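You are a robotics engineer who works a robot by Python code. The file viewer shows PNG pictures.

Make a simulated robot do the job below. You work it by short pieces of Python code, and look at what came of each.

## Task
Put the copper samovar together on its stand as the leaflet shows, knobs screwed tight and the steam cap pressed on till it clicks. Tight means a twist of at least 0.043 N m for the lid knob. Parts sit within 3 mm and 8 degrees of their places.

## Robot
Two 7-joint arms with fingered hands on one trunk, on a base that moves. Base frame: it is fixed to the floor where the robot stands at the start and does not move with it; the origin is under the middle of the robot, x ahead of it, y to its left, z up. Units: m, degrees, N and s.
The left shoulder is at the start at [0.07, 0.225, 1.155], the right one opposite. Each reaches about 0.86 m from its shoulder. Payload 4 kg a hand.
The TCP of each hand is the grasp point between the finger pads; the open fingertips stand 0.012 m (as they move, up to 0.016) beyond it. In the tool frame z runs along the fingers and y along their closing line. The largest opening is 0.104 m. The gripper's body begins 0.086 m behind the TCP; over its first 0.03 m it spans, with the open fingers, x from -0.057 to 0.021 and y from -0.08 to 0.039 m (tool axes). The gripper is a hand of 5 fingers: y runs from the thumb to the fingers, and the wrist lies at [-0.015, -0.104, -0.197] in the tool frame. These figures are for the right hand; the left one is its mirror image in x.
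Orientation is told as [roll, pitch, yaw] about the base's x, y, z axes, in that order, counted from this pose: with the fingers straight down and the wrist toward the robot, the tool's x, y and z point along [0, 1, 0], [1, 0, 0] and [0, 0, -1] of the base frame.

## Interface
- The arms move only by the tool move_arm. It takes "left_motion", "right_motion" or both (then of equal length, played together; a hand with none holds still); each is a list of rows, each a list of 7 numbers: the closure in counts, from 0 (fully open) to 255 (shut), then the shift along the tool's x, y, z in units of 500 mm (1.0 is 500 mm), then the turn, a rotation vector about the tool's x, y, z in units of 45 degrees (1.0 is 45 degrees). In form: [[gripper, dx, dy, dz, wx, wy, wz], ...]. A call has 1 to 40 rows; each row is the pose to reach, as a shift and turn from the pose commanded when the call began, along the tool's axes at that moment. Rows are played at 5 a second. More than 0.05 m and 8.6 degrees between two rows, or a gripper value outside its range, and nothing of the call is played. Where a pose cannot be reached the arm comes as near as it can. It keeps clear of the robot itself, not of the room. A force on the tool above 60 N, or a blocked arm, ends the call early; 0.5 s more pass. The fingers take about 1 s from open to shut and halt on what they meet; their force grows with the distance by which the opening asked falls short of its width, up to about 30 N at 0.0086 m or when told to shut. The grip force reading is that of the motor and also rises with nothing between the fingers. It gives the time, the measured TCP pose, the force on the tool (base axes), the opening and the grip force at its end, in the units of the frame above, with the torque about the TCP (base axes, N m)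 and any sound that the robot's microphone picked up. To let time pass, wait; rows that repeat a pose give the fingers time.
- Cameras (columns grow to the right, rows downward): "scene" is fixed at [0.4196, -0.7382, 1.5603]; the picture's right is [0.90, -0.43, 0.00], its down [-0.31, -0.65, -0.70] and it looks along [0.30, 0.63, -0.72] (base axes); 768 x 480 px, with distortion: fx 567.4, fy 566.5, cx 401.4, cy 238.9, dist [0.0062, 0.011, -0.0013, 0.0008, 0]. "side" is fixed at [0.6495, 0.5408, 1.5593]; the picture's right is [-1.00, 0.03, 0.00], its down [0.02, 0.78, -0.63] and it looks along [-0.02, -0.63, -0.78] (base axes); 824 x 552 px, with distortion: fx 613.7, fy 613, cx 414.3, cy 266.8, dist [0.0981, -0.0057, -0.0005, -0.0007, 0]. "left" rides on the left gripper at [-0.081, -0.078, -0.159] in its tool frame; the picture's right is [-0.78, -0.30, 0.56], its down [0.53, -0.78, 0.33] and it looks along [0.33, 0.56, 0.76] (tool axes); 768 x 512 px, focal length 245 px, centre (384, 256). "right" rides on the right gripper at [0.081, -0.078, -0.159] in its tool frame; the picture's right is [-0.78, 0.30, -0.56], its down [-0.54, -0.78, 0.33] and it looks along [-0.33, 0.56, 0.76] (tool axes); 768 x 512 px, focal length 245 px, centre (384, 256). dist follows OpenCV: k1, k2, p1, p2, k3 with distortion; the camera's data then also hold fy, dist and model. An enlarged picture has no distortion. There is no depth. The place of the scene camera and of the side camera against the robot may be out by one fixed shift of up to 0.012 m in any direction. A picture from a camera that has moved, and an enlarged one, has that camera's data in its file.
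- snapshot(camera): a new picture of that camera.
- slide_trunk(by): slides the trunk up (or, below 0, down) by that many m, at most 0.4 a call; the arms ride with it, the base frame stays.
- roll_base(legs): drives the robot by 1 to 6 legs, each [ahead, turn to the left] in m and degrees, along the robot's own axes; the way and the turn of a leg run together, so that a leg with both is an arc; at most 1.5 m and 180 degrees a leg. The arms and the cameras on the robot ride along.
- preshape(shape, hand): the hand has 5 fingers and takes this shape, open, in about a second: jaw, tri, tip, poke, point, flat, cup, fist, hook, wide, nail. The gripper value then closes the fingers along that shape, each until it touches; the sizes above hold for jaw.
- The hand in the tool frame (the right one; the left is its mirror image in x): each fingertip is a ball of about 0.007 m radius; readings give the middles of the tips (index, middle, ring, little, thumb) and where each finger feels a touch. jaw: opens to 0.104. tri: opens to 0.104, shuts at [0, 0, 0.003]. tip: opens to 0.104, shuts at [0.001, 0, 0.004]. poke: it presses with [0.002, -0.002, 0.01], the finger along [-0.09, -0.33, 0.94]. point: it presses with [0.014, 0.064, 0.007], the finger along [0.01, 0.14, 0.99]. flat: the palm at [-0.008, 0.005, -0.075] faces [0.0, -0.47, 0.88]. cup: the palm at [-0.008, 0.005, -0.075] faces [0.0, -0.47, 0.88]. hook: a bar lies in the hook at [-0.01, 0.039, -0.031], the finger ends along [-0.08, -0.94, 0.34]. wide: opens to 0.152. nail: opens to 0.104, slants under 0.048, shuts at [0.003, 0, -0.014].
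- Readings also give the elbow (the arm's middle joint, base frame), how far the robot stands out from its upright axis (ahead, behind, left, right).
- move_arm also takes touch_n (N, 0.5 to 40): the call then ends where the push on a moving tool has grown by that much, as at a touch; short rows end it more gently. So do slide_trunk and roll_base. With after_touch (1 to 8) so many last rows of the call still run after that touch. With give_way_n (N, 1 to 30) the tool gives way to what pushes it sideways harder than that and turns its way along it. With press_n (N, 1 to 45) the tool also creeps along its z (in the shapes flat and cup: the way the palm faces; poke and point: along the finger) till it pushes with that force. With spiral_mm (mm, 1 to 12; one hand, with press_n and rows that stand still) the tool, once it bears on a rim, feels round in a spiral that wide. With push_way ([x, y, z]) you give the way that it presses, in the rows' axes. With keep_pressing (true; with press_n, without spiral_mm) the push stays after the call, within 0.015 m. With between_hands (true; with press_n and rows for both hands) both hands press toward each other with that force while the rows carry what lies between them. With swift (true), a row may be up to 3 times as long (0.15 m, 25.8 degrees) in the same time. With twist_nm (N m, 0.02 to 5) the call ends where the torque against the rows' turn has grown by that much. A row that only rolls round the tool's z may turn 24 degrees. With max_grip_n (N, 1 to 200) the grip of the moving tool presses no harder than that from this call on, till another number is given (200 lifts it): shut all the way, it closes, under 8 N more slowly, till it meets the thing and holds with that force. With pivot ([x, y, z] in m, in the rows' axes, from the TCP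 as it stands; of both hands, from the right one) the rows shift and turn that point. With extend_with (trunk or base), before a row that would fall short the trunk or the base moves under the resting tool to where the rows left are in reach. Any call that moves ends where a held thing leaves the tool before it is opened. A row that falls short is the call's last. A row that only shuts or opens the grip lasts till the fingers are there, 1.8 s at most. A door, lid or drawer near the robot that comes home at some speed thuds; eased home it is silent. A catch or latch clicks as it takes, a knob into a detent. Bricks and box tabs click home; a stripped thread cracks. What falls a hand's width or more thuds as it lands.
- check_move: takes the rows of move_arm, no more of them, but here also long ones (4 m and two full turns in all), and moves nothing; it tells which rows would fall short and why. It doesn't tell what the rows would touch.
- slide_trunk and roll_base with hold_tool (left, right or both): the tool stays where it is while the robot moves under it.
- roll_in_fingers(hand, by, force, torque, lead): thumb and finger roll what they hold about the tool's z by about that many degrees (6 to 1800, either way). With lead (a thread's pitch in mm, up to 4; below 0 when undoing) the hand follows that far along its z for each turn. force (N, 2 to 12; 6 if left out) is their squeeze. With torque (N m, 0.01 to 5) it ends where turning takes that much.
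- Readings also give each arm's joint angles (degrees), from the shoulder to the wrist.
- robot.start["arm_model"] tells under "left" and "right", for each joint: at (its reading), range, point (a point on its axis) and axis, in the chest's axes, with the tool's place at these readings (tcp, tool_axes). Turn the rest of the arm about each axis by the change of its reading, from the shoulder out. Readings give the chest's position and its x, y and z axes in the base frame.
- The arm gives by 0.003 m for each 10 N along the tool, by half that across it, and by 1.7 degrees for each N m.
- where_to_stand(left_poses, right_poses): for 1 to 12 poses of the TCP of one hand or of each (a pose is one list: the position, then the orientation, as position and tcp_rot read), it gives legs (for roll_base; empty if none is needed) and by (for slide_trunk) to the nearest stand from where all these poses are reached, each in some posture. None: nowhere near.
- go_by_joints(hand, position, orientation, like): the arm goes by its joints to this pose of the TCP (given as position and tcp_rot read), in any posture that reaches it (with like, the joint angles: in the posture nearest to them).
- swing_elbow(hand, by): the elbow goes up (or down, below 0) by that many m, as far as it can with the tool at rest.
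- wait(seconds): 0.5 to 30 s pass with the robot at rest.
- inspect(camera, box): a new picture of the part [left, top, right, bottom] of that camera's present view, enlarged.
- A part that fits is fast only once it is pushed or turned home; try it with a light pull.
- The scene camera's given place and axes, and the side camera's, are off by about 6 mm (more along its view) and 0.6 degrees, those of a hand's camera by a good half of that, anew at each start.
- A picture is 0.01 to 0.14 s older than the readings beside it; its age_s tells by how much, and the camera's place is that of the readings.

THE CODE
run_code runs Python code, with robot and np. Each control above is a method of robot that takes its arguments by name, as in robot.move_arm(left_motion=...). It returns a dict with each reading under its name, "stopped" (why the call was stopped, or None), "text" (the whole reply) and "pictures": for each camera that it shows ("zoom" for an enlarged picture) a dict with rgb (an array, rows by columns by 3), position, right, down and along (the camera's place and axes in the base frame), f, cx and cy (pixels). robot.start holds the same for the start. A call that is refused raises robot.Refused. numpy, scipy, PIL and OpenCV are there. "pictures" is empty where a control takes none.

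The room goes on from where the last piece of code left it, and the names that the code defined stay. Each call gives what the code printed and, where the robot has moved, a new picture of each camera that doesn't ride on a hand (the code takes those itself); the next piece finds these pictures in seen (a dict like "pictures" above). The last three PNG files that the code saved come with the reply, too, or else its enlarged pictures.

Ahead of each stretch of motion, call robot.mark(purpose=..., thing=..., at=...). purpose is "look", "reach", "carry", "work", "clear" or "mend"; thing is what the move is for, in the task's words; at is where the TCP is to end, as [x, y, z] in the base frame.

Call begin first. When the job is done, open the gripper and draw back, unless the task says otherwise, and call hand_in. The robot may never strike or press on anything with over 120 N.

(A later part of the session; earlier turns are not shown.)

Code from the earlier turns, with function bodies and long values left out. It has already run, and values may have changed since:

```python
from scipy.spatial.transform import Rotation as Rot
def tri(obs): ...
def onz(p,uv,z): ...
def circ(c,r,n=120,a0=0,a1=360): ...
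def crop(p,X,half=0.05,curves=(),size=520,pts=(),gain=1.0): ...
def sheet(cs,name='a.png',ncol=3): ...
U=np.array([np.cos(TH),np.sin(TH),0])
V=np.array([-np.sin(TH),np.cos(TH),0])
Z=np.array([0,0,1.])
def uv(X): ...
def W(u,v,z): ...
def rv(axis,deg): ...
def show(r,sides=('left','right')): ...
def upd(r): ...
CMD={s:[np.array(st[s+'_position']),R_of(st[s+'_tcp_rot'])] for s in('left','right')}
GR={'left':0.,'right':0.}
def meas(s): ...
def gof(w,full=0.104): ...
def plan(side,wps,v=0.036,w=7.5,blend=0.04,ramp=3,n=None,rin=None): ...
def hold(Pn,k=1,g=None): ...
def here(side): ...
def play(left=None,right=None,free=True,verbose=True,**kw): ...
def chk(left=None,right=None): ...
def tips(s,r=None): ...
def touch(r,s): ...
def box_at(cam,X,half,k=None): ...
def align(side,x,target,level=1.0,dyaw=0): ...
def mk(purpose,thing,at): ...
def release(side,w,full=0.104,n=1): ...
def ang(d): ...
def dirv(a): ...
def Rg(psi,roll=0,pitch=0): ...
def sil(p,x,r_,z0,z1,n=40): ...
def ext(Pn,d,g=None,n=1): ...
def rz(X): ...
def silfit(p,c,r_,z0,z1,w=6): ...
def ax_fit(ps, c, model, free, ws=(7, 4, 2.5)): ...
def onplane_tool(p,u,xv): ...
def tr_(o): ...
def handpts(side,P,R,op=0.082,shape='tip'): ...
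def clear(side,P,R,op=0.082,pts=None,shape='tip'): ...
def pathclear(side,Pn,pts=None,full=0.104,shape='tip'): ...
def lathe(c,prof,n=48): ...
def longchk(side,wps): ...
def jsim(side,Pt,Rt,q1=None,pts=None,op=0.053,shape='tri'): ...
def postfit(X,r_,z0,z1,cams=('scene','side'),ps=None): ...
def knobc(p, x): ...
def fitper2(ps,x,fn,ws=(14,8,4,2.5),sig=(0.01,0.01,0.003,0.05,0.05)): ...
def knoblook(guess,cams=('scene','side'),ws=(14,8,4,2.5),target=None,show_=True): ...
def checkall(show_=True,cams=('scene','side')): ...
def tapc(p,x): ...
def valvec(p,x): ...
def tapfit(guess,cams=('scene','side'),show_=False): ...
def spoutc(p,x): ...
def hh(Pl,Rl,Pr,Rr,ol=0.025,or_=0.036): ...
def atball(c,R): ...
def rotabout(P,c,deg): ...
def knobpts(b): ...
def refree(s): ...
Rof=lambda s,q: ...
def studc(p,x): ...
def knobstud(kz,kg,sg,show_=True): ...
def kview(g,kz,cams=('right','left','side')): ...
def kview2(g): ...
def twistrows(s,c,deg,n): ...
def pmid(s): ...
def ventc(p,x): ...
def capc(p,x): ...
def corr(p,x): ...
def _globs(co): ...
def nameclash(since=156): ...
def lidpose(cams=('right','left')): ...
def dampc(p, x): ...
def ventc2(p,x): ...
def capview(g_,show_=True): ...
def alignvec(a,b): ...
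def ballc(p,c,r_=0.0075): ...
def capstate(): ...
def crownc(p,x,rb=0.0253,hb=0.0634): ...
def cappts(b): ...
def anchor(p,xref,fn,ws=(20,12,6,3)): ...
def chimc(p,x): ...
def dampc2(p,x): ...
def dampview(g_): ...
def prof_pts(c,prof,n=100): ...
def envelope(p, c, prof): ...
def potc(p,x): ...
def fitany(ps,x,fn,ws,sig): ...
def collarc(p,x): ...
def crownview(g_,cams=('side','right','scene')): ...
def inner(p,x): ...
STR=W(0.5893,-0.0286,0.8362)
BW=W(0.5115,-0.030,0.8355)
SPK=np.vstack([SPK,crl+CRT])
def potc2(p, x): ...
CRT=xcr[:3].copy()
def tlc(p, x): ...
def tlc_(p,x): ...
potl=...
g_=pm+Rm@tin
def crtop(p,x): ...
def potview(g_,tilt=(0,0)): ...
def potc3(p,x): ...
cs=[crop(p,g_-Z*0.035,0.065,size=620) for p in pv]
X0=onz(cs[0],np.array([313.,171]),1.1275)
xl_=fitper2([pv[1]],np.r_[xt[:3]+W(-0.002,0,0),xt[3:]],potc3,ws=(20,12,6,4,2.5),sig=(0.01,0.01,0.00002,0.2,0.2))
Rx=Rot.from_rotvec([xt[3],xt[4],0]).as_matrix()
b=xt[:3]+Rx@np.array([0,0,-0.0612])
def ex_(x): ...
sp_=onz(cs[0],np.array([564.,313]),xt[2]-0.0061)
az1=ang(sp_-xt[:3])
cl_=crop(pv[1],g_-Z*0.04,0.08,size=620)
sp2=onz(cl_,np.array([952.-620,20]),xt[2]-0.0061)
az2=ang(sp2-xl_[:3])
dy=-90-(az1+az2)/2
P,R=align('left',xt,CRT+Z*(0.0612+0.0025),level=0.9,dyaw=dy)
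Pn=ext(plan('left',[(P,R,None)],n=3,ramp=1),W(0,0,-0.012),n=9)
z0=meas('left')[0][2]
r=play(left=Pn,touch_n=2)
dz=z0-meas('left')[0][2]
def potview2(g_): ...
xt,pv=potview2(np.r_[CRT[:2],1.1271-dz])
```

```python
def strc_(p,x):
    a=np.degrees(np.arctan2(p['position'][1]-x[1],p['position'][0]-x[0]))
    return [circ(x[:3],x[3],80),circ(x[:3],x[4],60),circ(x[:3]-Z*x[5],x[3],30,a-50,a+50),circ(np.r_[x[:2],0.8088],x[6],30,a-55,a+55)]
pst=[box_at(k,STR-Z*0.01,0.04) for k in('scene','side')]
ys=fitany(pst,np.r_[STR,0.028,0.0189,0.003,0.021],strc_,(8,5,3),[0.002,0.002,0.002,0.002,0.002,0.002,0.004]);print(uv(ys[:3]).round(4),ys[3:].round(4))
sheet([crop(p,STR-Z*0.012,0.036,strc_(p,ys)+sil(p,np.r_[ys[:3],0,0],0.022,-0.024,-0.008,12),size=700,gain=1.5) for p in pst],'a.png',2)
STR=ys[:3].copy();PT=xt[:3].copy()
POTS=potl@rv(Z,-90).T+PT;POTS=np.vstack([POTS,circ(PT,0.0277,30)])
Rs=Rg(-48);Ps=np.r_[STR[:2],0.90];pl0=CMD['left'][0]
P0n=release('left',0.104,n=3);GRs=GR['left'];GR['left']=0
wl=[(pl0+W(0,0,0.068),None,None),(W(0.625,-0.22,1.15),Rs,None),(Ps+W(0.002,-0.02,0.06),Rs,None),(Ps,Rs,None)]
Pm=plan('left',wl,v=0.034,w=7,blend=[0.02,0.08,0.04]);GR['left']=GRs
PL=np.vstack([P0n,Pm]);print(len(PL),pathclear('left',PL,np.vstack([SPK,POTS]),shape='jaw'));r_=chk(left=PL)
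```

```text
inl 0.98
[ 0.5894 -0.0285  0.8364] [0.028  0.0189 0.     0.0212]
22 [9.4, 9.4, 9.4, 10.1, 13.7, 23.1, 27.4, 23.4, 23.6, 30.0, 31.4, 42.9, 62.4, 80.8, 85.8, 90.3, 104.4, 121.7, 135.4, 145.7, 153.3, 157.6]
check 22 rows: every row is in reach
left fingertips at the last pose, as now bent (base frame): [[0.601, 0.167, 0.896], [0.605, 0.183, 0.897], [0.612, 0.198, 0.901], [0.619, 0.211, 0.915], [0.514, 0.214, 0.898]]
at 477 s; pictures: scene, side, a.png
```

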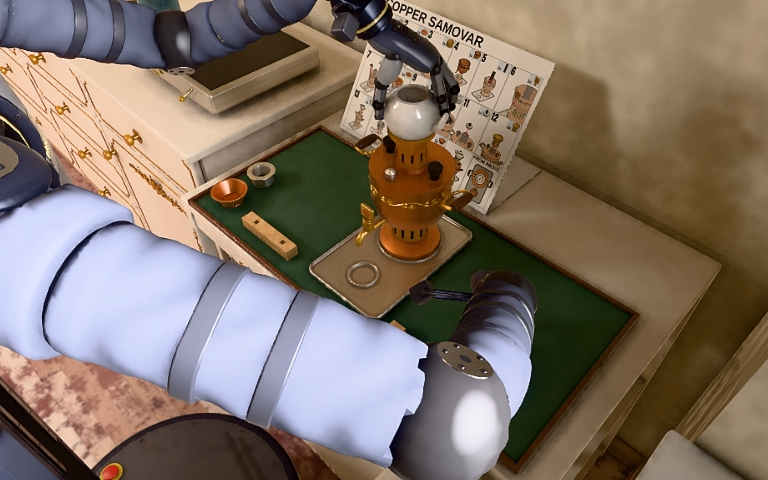

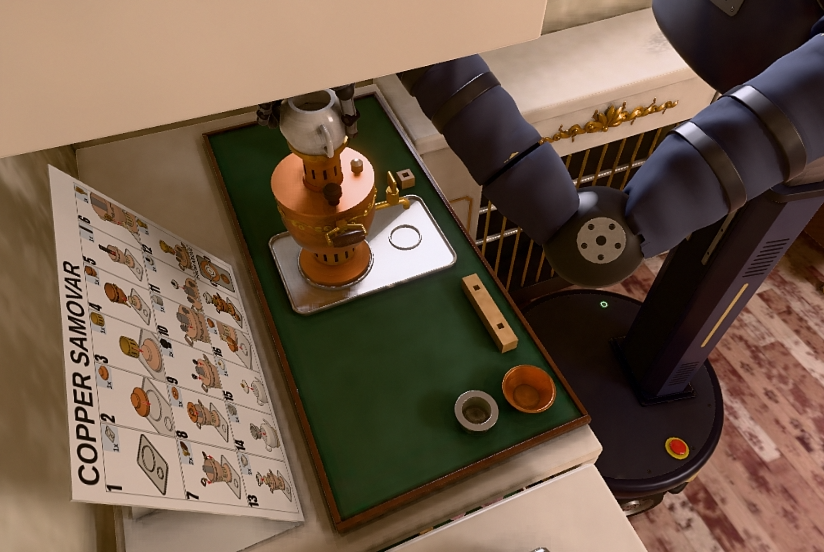

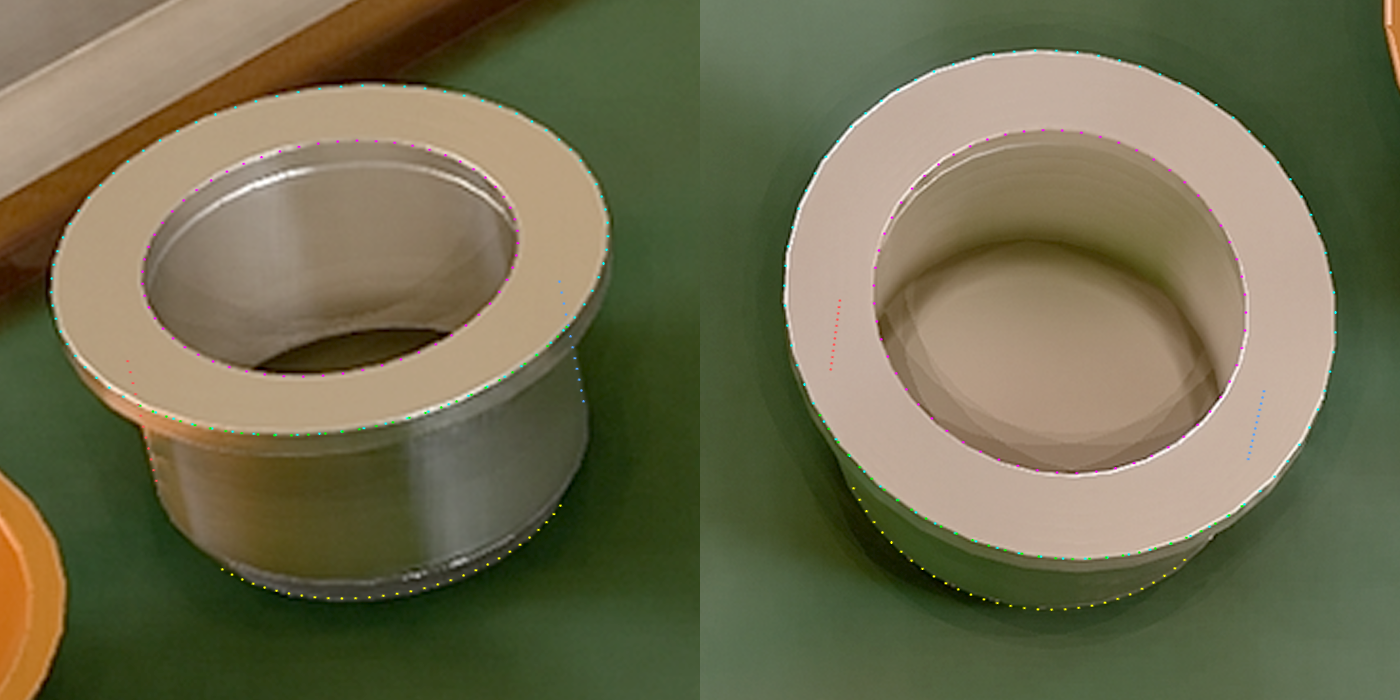

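```python
mk('clear','teapot',Ps)
r=play(left=PL)
mk('reach','strainer',np.r_[STR[:2],0.8385])
r=upd(robot.preshape(shape='tri',hand='left'));GR['left']=0.0;touch(r,'left');show(r,['left'])
xt,pv=potview2(PT)
cs=crop(pv[0],PT-Z*0.04,0.07,size=620)
```

```text
left meas-target mm(uvz) [-1.1  3.5  1.9] deg [-0.2   0.22 -0.2 ]
t 482.8 stopped: None
  left uv [ 0.5883 -0.025   0.9019] rot [-0.3, 0.0, -26.5] F [-0.6, 0.0, 0.1] T [-0.01, 0.0, 0.0] open 0.099 gf 0.0 q [3.1, 61.8, -24.9, 113.0, 59.7, -46.9, -6.3] elb [0.3  0.26 1.14]
  >> ["left joints allow a turn about the tool's z of: [190.0, -130.0]"]
   left_fingertips: [[-0.0082, 0.0557, 0.0036], [0.0091, 0.0582, 0.004], [0.0251, -0.0071, -0.0535], [0.0366, -0.0093, -0.0578], [-0.0014, -0.0605, 0.0008]]
t 483.7 stopped: None
  left uv [ 0.5885 -0.0253  0.9023] rot [-0.3, 0.0, -26.5] F [0.2, 0.9, 0.5] T [-0.01, 0.02, -0.01] open 0.0981 gf 0.0 q [3.2, 61.8, -24.8, 113.1, 59.7, -47.0, -6.2] elb [0.3  0.26 1.14]
fit [ 0.6699 -0.356   1.1153] tilt [-0.2 -0.1] inl 1.0
bottom off [ 0.2  0.9 -5.4]
at 486 s; pictures: scene, side, a.png
```

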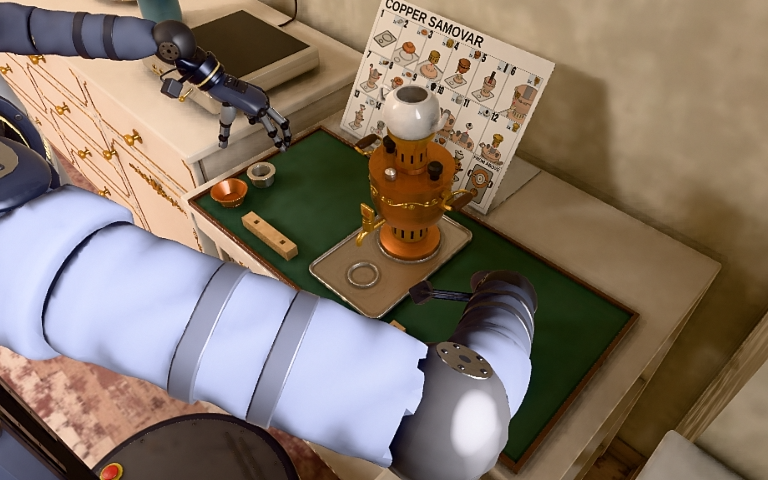

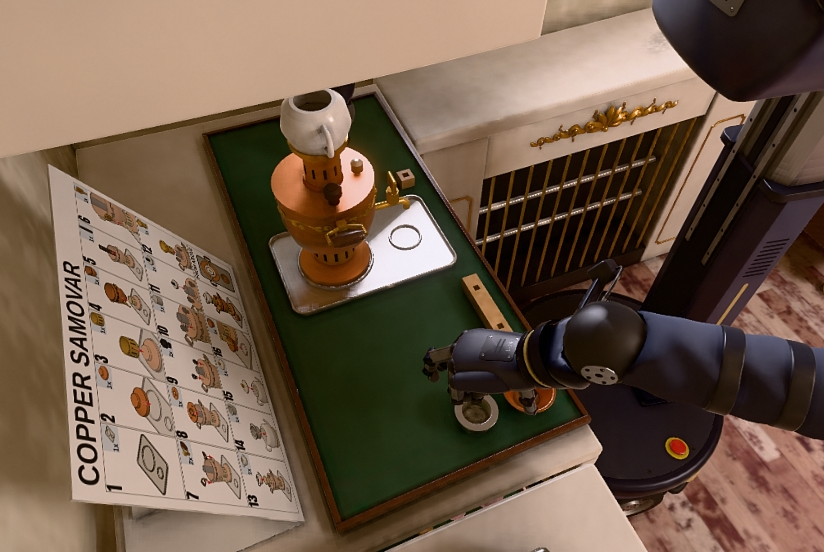

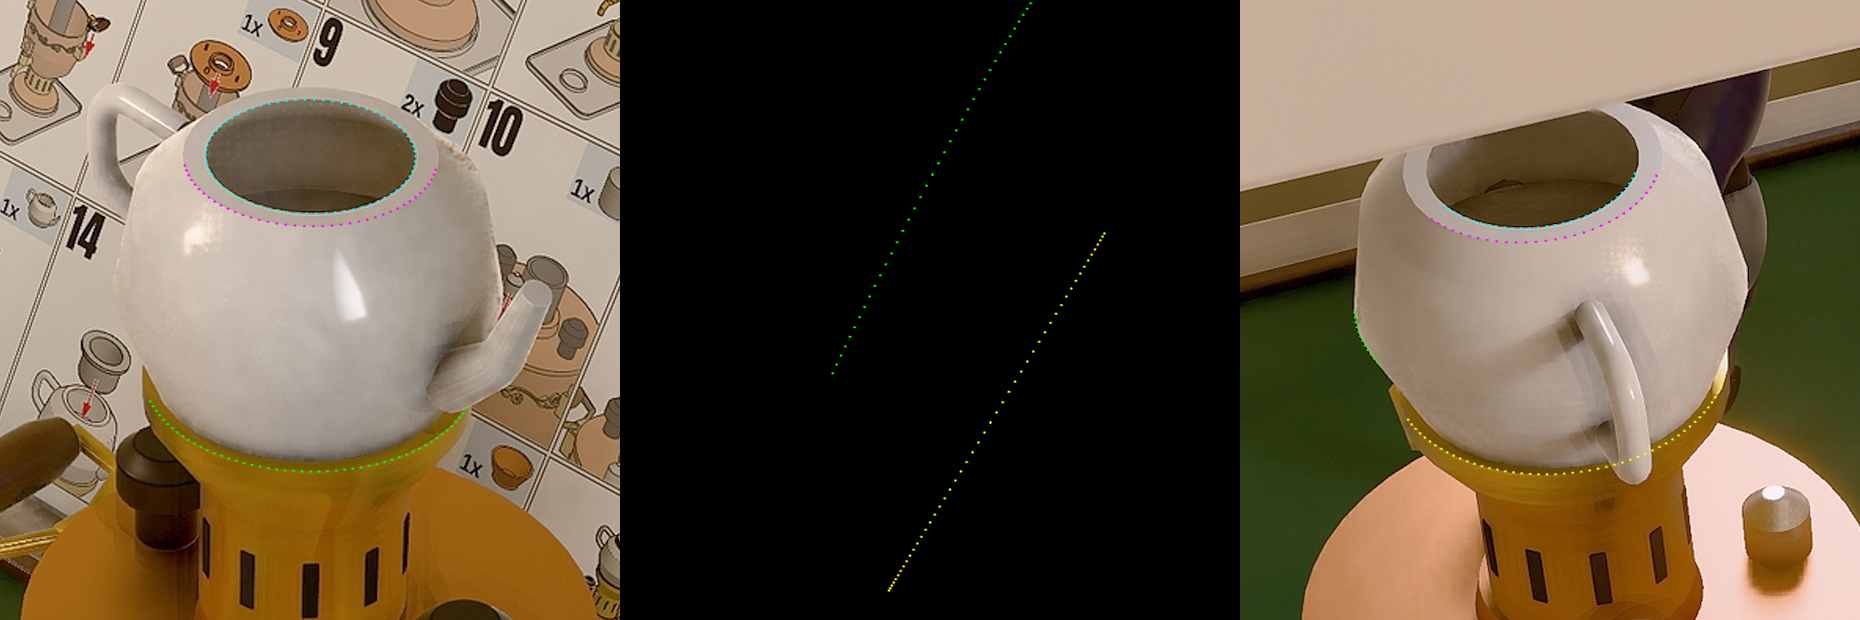

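```python
PT=xt[:3].copy()
sp_=onz(cs,np.array([536.,297]),PT[2]-0.0061);print('spout az',ang(sp_-PT))
Pg=np.r_[STR[:2],0.8346]-Rs@np.array([0,-0.0006,0.0034])
BWP=np.vstack([circ(BW,0.035,40)])
PL=plan('left',[(Pg+Z*0.02,Rs,gof(0.072)),(Pg,Rs,gof(0.072))],n=8,ramp=2,rin=1,blend=0.005);print(pathclear('left',PL,BWP,shape='tri'))
r=play(left=hold(PL,1));touch(r,'left')
tl=tips('left');print(np.array([uv(t-STR)*1000 for t in tl[[0,1,4]]]).round(1))
pv=[box_at(k,STR,0.055) for k in('scene','side','left')]
def strc(p,x):
    a=np.degrees(np.arctan2(p['position'][1]-x[1],p['position'][0]-x[0]));R=Rot.from_rotvec([x[3],x[4],0]).as_matrix()
    return [circ([0,0,0],0.028,80)@R.T+x[:3],circ([0,0,0],0.0189,60)@R.T+x[:3],circ([0,0,-0.0278],0.0212,30,a-50,a+50)@R.T+x[:3]]
sheet([crop(p,STR,0.055,strc(p,np.r_[STR,0,0])+[ballc(p,t) for t in tl[[0,1,4]]],size=620,gain=1.5) for p in pv],'a.png',3)
```

```text
spout az -90.55412342721684
[54.6, 45.7, 37.1, 29.4, 22.9, 18.1, 16.6, 16.5]
left meas-target mm(uvz) [1.  1.8 0.3] deg [ 0.34 -0.23 -0.2 ]
t 489.8 stopped: None
  left uv [ 0.5909 -0.0271  0.8383] rot [0.4, 0.1, -26.5] F [0.5, -0.3, 0.6] T [-0.03, -0.02, -0.02] open 0.0728 gf 0.1 q [2.7, 55.6, -29.0, 104.6, 56.0, -41.7, -11.3] elb [0.29 0.24 1.11]
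  >> ["left joints allow a turn about the tool's z of: [180.0, -150.0]"]
   left_fingertips: [[-0.008, 0.0423, 0.0043], [0.0095, 0.0442, 0.0048], [0.0247, -0.0065, -0.0542], [0.0356, -0.0083, -0.0615], [0.0, -0.0445, 0.0035]]
[[ 23.7 -35.5  -2.5]
 [ 38.  -25.2  -2.9]
 [-28.2  34.6  -1.5]]
at 490 s; pictures: scene, side, a.png
```

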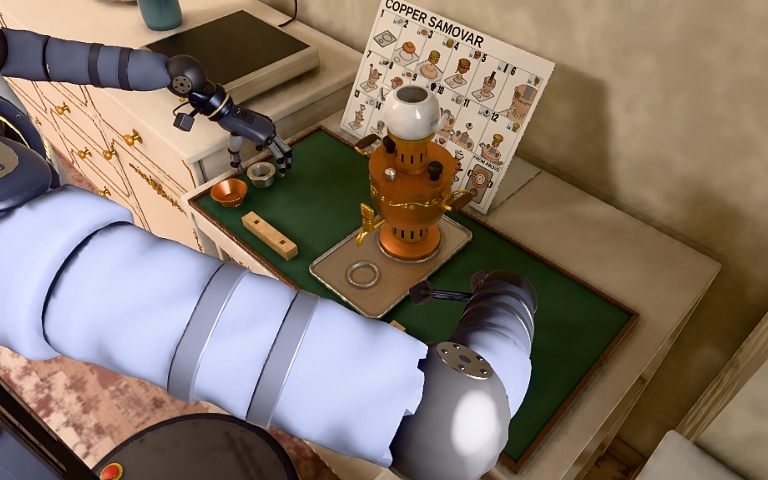

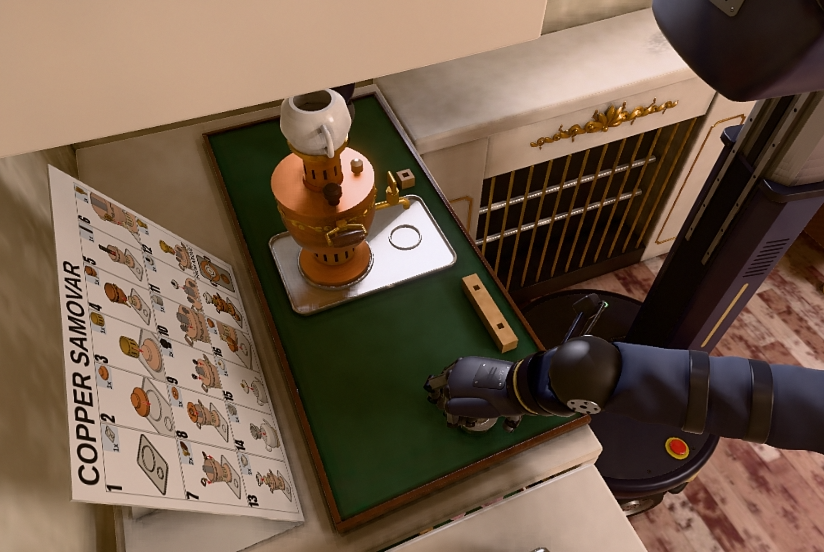

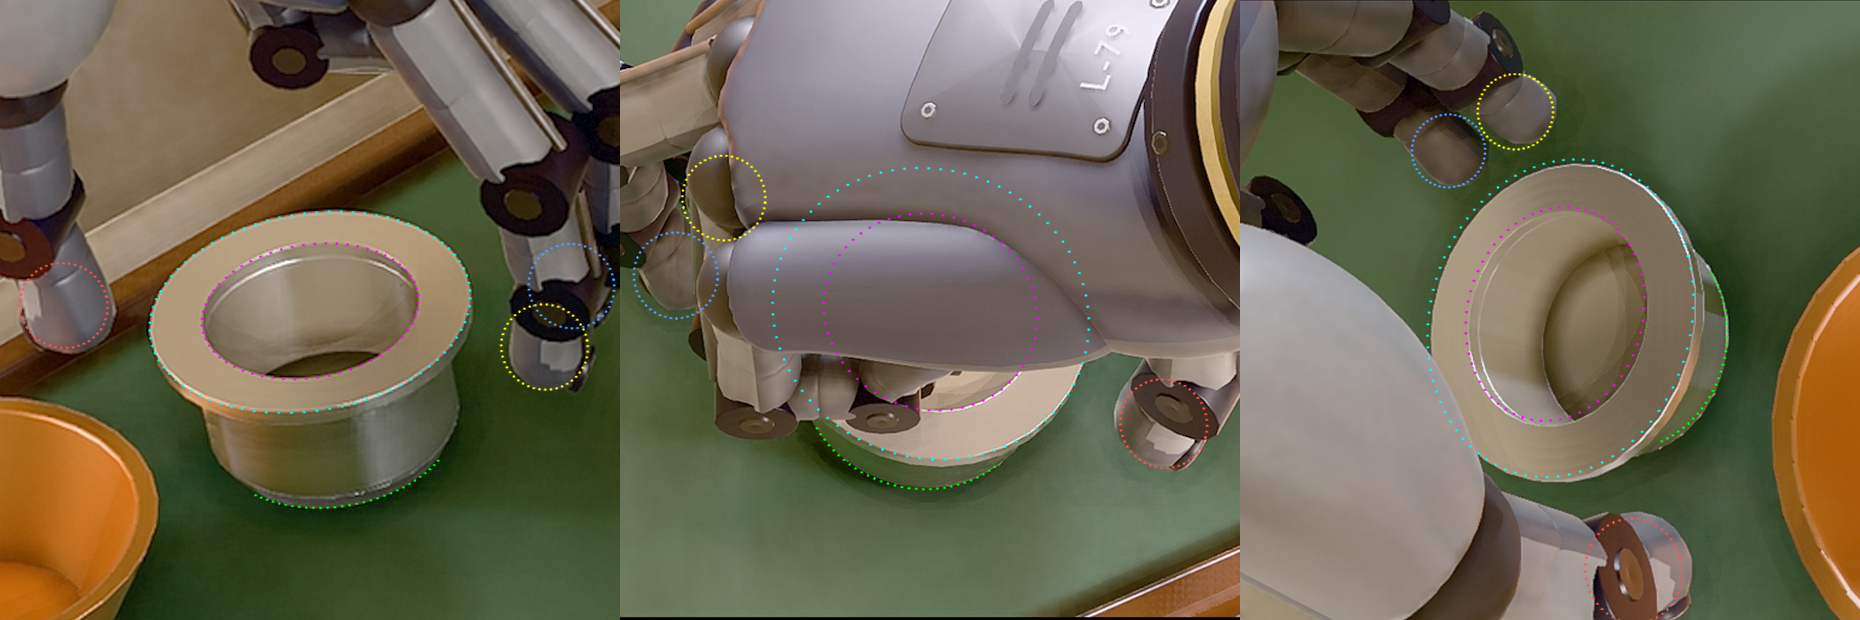

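```python
Pn=ext(here('left'),W(-0.0009,-0.0012,0.0003),n=1)[1:]
r=play(left=hold(Pn,1,255),max_grip_n=8);touch(r,'left')
tl=tips('left');print(np.array([uv(t-STR)*1000 for t in tl[[0,1,4]]]).round(1))
pv=[box_at(k,STR,0.055) for k in('scene','left')]
xs=fitper2(pv[:1],np.r_[STR,0,0],strc,ws=(12,8,4,2.5),sig=(0.01,0.01,0.00002,0.1,0.1))
sheet([crop(p,STR,0.05,strc(p,xs),size=700,gain=1.5) for p in pv],'a.png',2)
```

```text
left meas-target mm(uvz) [ 1.1  1.5 -1. ] deg [ 0.22 -0.15 -0.13]
t 491.9 stopped: None
  left uv [ 0.5904 -0.028   0.8374] rot [0.4, 0.1, -26.5] F [0.5, -0.1, -0.4] T [-0.02, -0.05, 0.01] open 0.0481 gf 7.9 q [2.6, 55.5, -29.0, 104.8, 55.8, -41.7, -11.1] elb [0.29 0.24 1.11]
  >> ["left joints allow a turn about the tool's z of: [180.0, -150.0]"]
   left_fingertips: [[-0.0095, 0.0288, 0.0036], [0.0092, 0.0297, 0.0038], [0.0248, -0.0071, -0.0604], [0.0361, -0.0084, -0.0664], [-0.0008, -0.0337, 0.0027]]
   left_touch: [[-0.0074, 0.0261, 0.0033], [0.0089, 0.0243, 0.0025], -, -, [-0.0004, -0.0281, 0.0034]]
[[ 13.1 -27.3  -2.7]
 [ 27.6 -15.5  -2.7]
 [-22.1  25.1  -1.6]]
fit [ 0.5899 -0.0261  0.8364] tilt [ 0.6 -1.6] inl 0.96
at 492 s; pictures: scene, side, a.png
```

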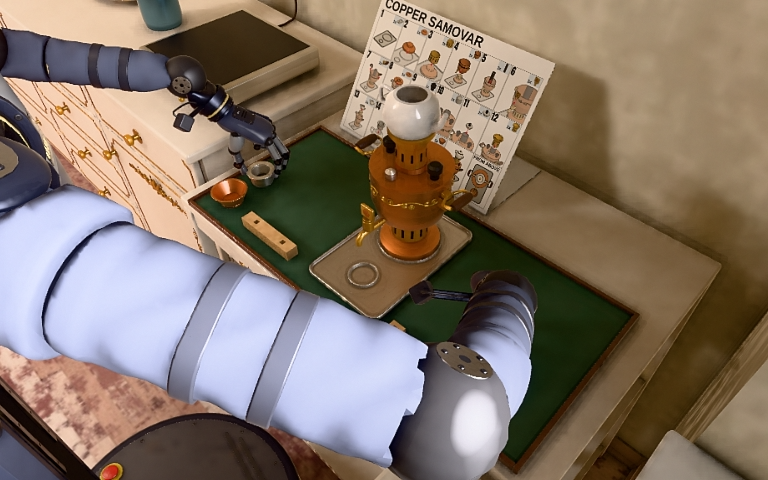

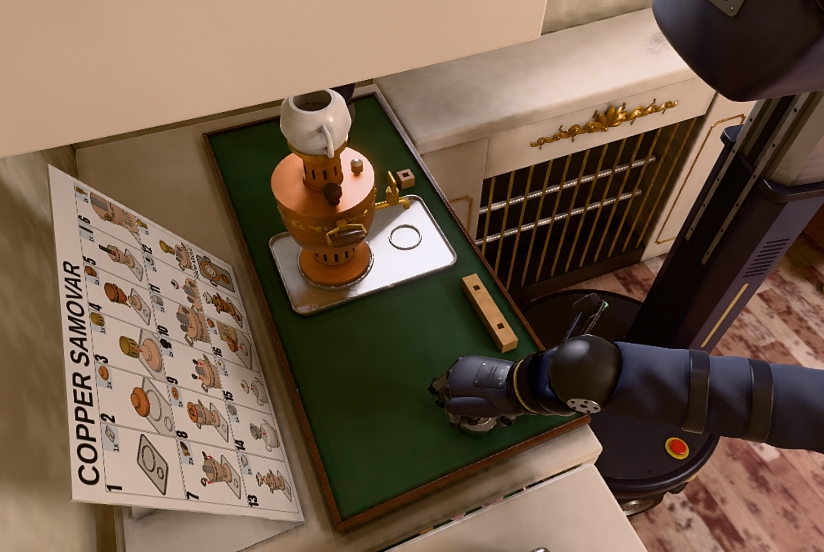

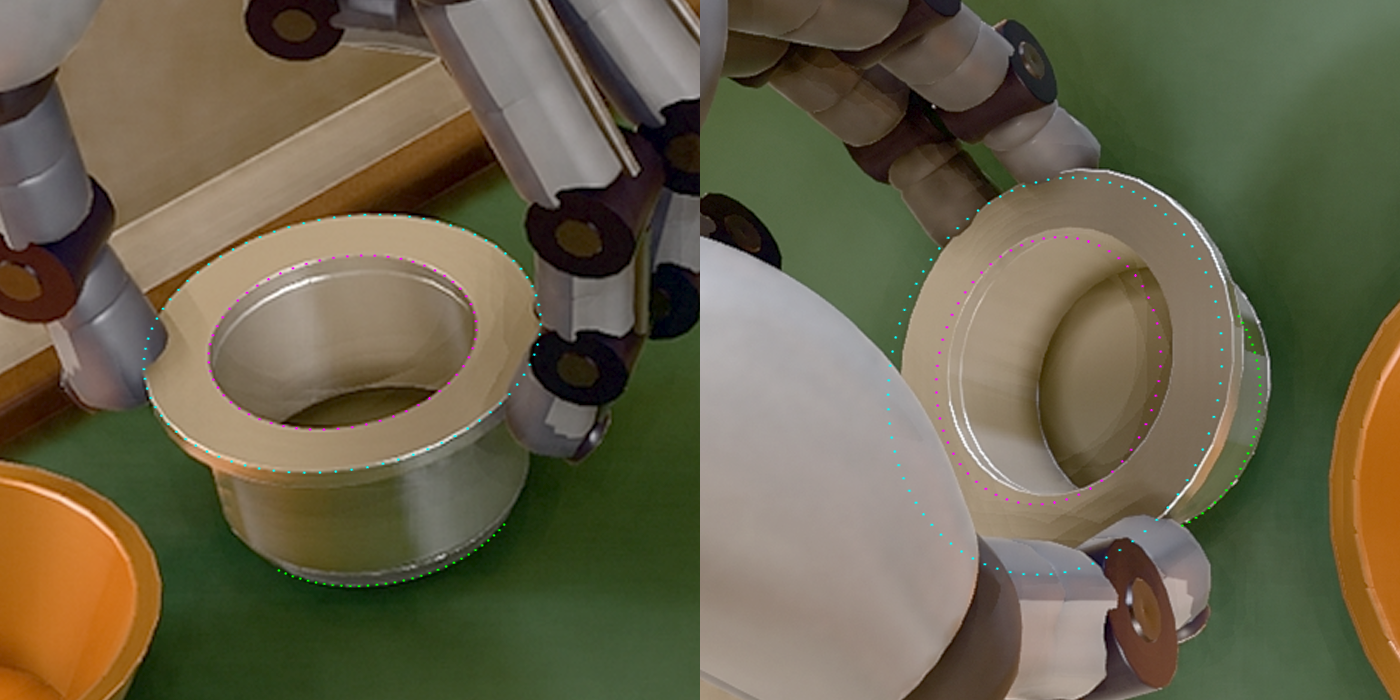

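```python
pm,Rm=meas('left');sin_=Rm.T@(W(0.5892,-0.0266,0.837)-pm)
Ps1=PT+Z*(0.028+0.007)-Rs@sin_;pl0=CMD['left'][0]
wl=[(pl0+W(0,0,0.06),None,None),(W(0.62,-0.17,1.16),Rs,None),(Ps1+W(-0.004,0.025,0.024),Rs,None),(Ps1,Rs,None)]
PL=plan('left',wl,v=0.03,w=6,blend=[0.04,0.08,0.02],ramp=3)
strl=np.vstack([circ([0,0,z],r_,24) for z,r_ in[(-0.028,0.022),(-0.014,0.022),(-0.003,0.028)]]);OBS=np.vstack([SPK,POTS])
print(len(PL),pathclear('left',PL,OBS,shape='tri'),[round(1000*np.linalg.norm(OBS[None]-(strl+q[:3]+Rof('left',q)@sin_)[:,None],axis=2).min()) for q in PL],sep='\n');r_=chk(left=PL);assert 'every row' in r_['text']
mk('carry','strainer',Ps1-Z*0.032)
r=play(left=PL);touch(r,'left')
def potrim(p,x):
    a=np.degrees(np.arctan2(p['position'][1]-x[1],p['position'][0]-x[0]))
    return [circ(x[:3],0.0229,30,a-50,a+50),circ(x[:3],0.0277,40,a-60,a+60),circ(x[:3]-Z*0.0341,0.0436,40,a-60,a+60)]
def strview(g_):
    pv=[box_at(k,g_-Z*0.03,0.07) for k in('scene','left','side')]
    pv[1]=anchor(pv[1],np.r_[PT,0,0],potrim,ws=(16,10,6,3))
    xs=fitper2(pv[:2],np.r_[g_,0,0],strc,ws=(16,10,6,4,2.5),sig=(0.01,0.01,0.003,0.1,0.1))
    Rx=Rot.from_rotvec([xs[3],xs[4],0]).as_matrix();b=xs[:3]+Rx@np.array([0,0,-0.028]);print('bottom off',(uv(b-PT)*1000).round(1))
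    sheet([crop(p,g_-Z*0.025,0.055,strc(p,xs)+potrim(p,np.r_[PT,0,0]),size=620,gain=1.5) for p in pv],'a.png',3);return xs,pv
pm,Rm=meas('left');xs,pv=strview(pm+Rm@sin_)
```

```text
22
[188.8, 185.5, 180.8, 171.9, 158.2, 145.3, 136.9, 132.7, 129.2, 129.8, 127.2, 119.7, 109.7, 95.3, 81.2, 66.8, 57.4, 47.2, 45.6, 38.6, 29.2, 23.9]
[237, 230, 217, 200, 180, 162, 147, 137, 129, 125, 127, 127, 112, 93, 74, 56, 41, 32, 29, 22, 12, 9]
check 22 rows: every row is in reach
left fingertips at the last pose, as now bent (base frame): [[0.779, -0.104, 1.147], [0.787, -0.088, 1.147], [0.761, -0.057, 1.212], [0.765, -0.047, 1.217], [0.726, -0.068, 1.148]]
left meas-target mm(uvz) [ 1.  -0.2  1. ] deg [-0.22 -0.06  0.3 ]
t 496.8 stopped: None
  left uv [ 0.672  -0.3575  1.1517] rot [-0.1, -0.2, -26.0] F [-0.3, -0.5, 0.4] T [-0.02, 0.01, 0.04] open 0.042 gf 8.2 q [65.7, 11.8, -48.1, 91.5, 47.0, -89.4, 21.3] elb [ 0.52 -0.02  1.18]
  >> ["left joints allow a turn about the tool's z of: [100.0, -130.0]"]
   left_fingertips: [[-0.0094, 0.0261, 0.004], [0.0087, 0.0268, 0.0035], [0.0249, -0.0044, -0.0658], [0.037, -0.0063, -0.0701], [0.0001, -0.032, 0.0027]]
   left_touch: [[-0.0078, 0.0215, 0.0004], [0.008, 0.0228, 0.0038], -, -, [0.001, -0.0254, 0.0023]]
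fit [ 0.6679 -0.3553  1.1153] tilt [0. 0.] inl 1.0
fit [ 0.6702 -0.3557  1.1514] tilt [-1.4  1. ] inl 0.57
bottom off [-0.1 -0.4  8.1]
at 497 s; pictures: scene, side, a.png
```

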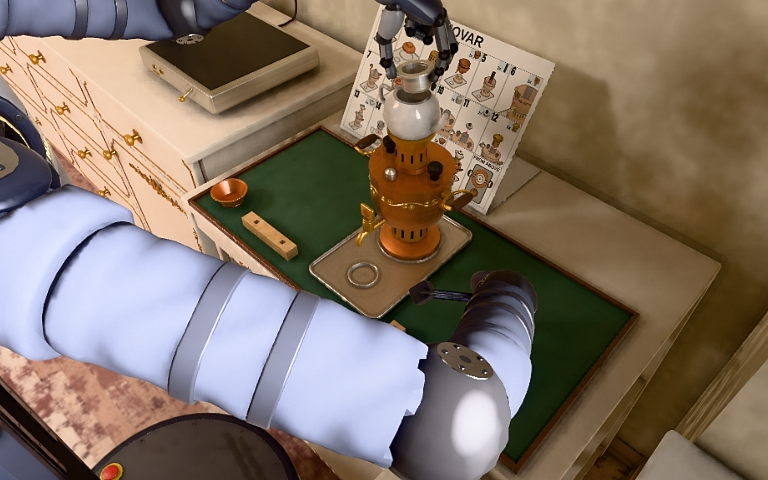

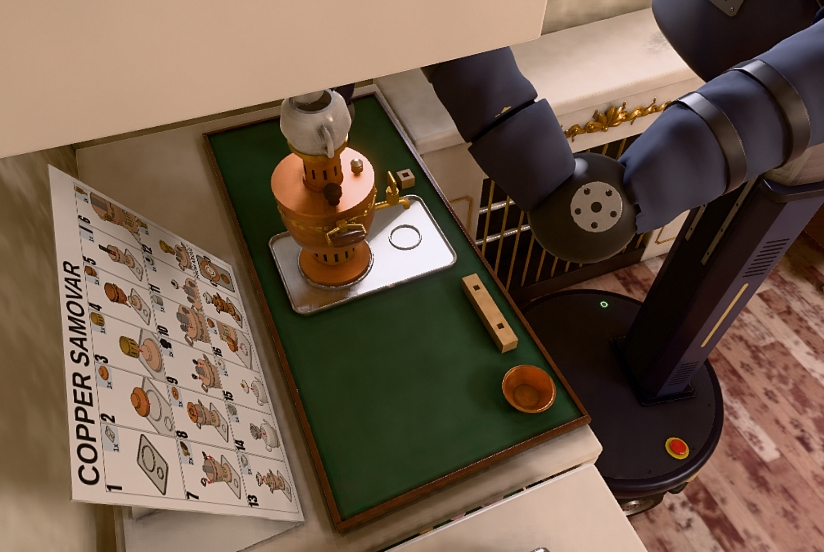

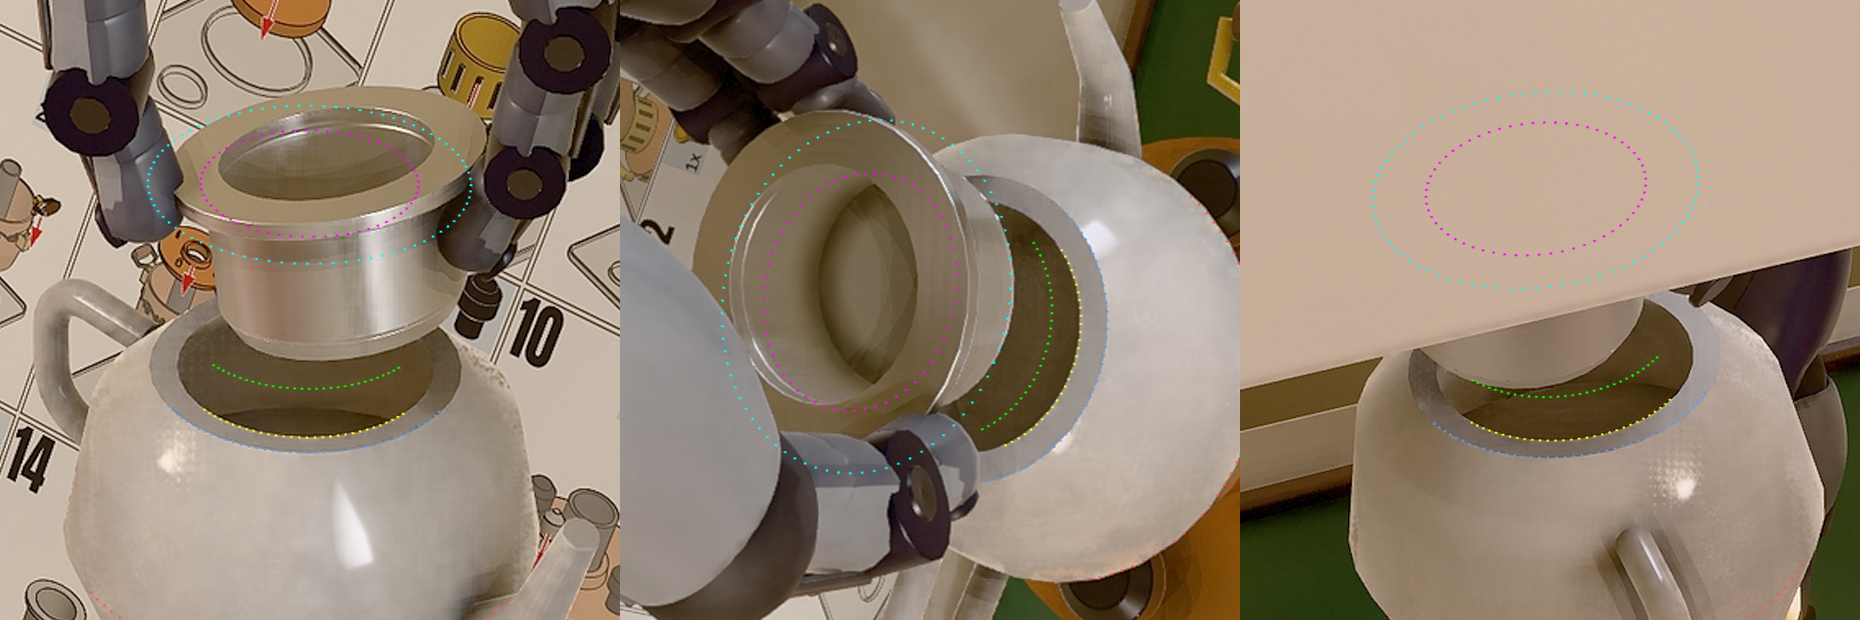

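```python
print(GR, uv(CMD['left'][0]), uv(CMD['right'][0]))
```

```text
{'left': 255.0, 'right': 255.0, 'obj': 0} [ 0.6714 -0.3574  1.1511] [ 0.5915 -0.574   0.8343]
at 497 s; pictures: none, as the robot has not moved
```

```python
g_=W(0.672,-0.3575,1.150)
pv=[box_at(k,g_-Z*0.02,0.06) for k in('scene','left')]
pv[1]=anchor(pv[1],np.r_[PT,0,0],potrim,ws=(16,10,6,3))
cs=[crop(p,g_-Z*0.015,0.05,[],size=900,gain=1.5) for p in pv]
sheet(cs,'a.png',2)
print(uv(PT)); print([ (uv(t)*1000).round(1) for t in tips('left')])
```

```text
fit [ 0.6678 -0.3553  1.1153] tilt [0. 0.] inl 1.0
[ 0.6699 -0.356   1.1153]
[array([ 682.7, -383.2, 1147.8]), array([ 696.5, -371.5, 1148.3]), array([ 687.4, -337.3, 1217.4]), array([ 695.1, -327.7, 1221.7]), array([ 650.6, -333.8, 1148.9])]
at 497 s; pictures: a.png
```

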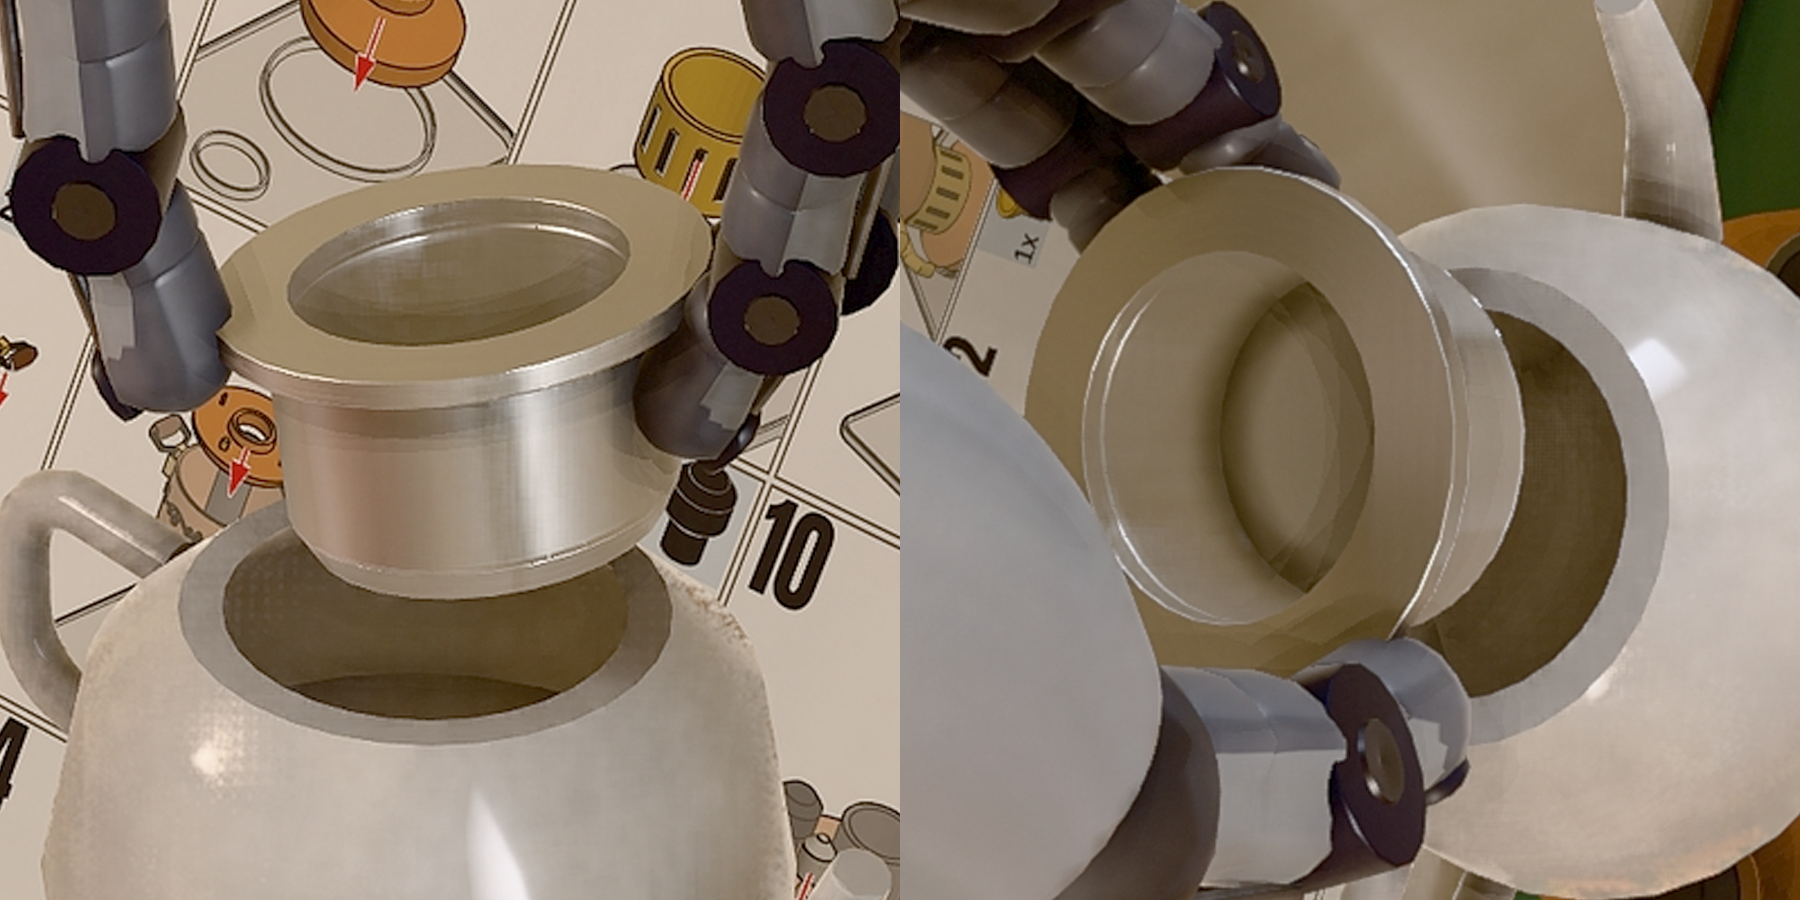

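```python
X0,e=tri([(cs[0],(460,272)),(cs[1],(328,438))]);print(uv(X0),e)
d=dirv(-48) if False else (np.cos(np.radians(-48))*U+np.sin(np.radians(-48))*V)
ax=np.cross(d,Z)  # rotation that raises the d side
w0=ax*np.radians(8)
print((Rot.from_rotvec(w0).as_matrix()@d)[2])
xs=fitper2(pv,np.r_[X0,w0[0],w0[1]],strc,ws=(12,8,5,3,2.5),sig=(0.01,0.01,0.01,0.2,0.2))
Rx=Rot.from_rotvec([xs[3],xs[4],0]).as_matrix();b=xs[:3]+Rx@np.array([0,0,-0.028]);print('bottom off',(uv(b-PT)*1000).round(1))
sheet([crop(p,g_-Z*0.015,0.05,strc(p,xs)+potrim(p,np.r_[PT,0,0]),size=900,gain=1.5) for p in pv],'a.png',2)
T=tips('left')
for t in T[[0,1,4]]:
    l=Rx.T@(t-xs[:3]);print('tip r,az,z',round(np.hypot(l[0],l[1])*1000,1),round(np.degrees(np.arctan2(uv(l)[1],uv(l)[0])),1),round(l[2]*1000,1))
```

```text
[ 0.6752 -0.3549  1.154 ] [0.0006 0.0006]
0.13917310096006544
fit [ 0.6756 -0.3547  1.1543] tilt [-10.1  -1. ] inl 0.9
bottom off [ 6.2 -3.6 11.4]
tip r,az,z 27.7 -75.7 -11.5
tip r,az,z 25.9 -36.7 -9.2
tip r,az,z 33.0 139.4 -1.2
at 497 s; pictures: a.png
```

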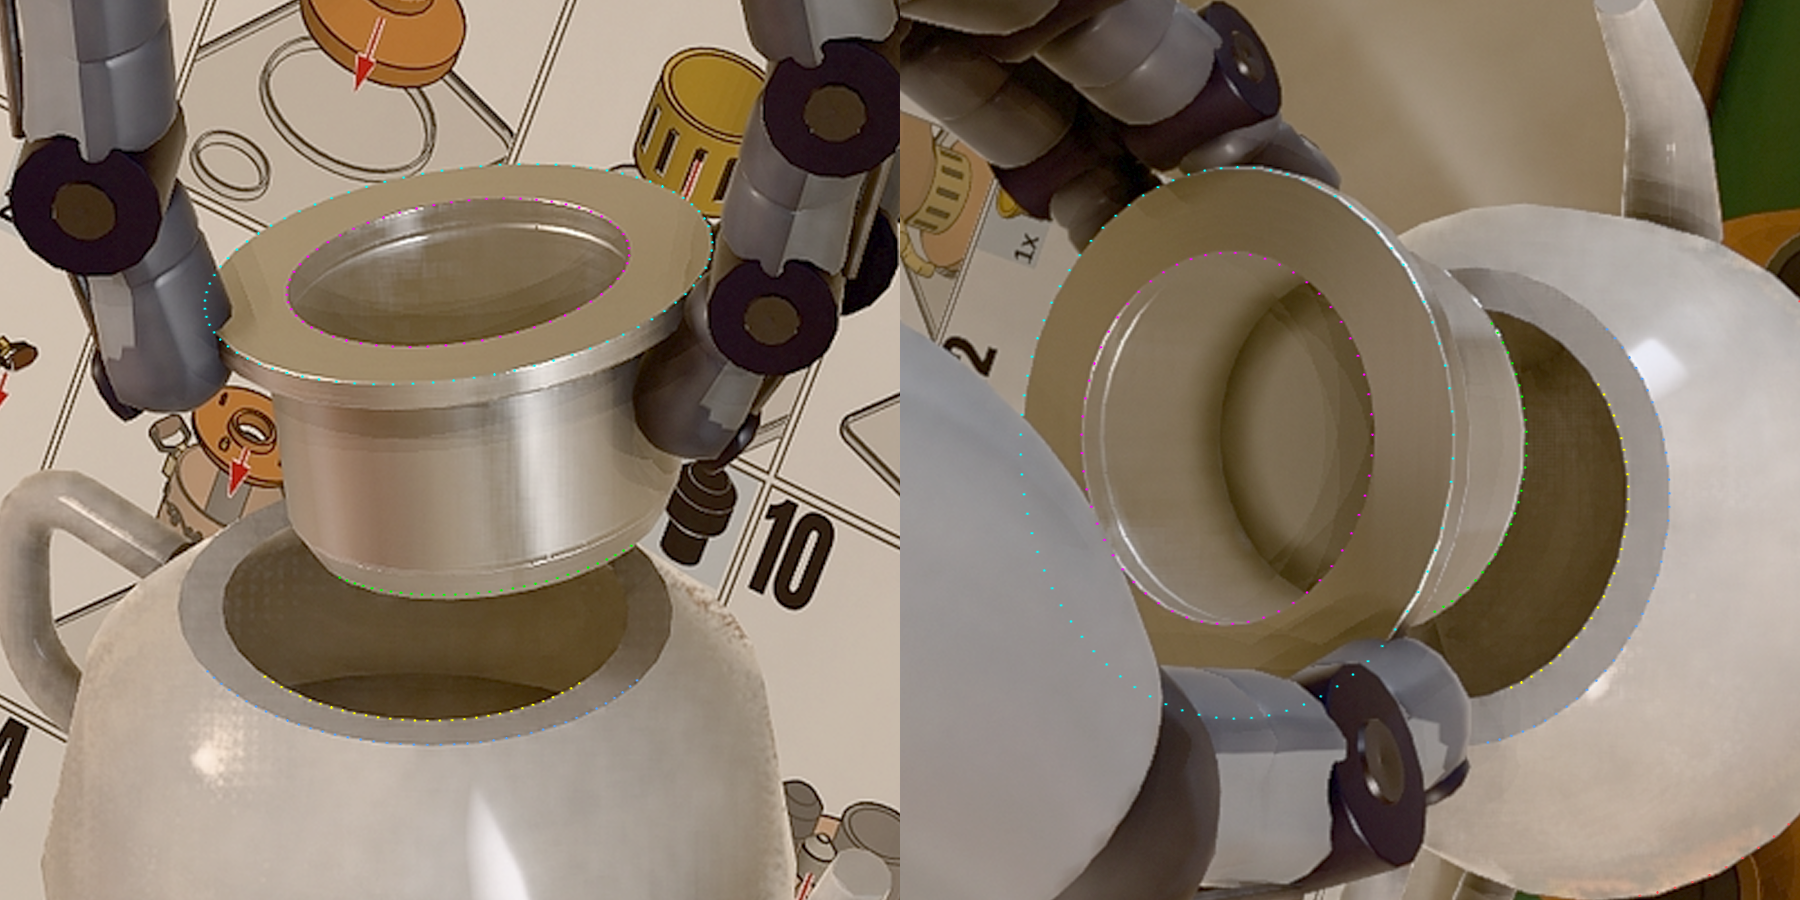

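```python
tg=PT+Z*0.0315-V*0.0002
p1,R1=align('left',xs,tg)
Pn=plan('left',[(p1,R1,None)],v=0.008,w=3,ramp=1)
print(len(Pn),uv(p1));print(chk(left=Pn))
# lowest point of strainer along the path
p0,R0=CMD['left']
for q in Pn:
    Rq=R0@Rot.from_rotvec(q[3:6]).as_matrix()@R0.T
    B=(circ([0,0,-0.028],0.0215,40)@Rx.T+xs[:3]-p0)@Rq.T+q[:3]
    print(round((B[:,2].min()-PT[2])*1000,1),end=' ')
```

```text
5 [ 0.6656 -0.3583  1.1432]
check 5 rows: every row is in reach
left fingertips at the last pose, as now bent (base frame): [[0.77, -0.105, 1.135], [0.779, -0.089, 1.137], [0.764, -0.072, 1.212], [0.768, -0.061, 1.217], [0.723, -0.072, 1.145]]
{'stopped': None, 'text': 'every row is in reach\nleft fingertips at the last pose, as now bent (base frame): [[0.77, -0.105, 1.135], [0.779, -0.089, 1.137], [0.764, -0.072, 1.212], [0.768, -0.061, 1.217], [0.723, -0.072, 1.145]]', 'every row is in reach': '', 'left fingertips at the last pose, as now bent (base frame)': [[0.77, -0.105, 1.135], [0.779, -0.089, 1.137], [0.764, -0.072, 1.212], [0.768, -0.061, 1.217], [0.723, -0.072, 1.145]], 'pictures': {}}
7.1 6.0 4.9 4.0 3.5
at 497 s; pictures: scene, side
```

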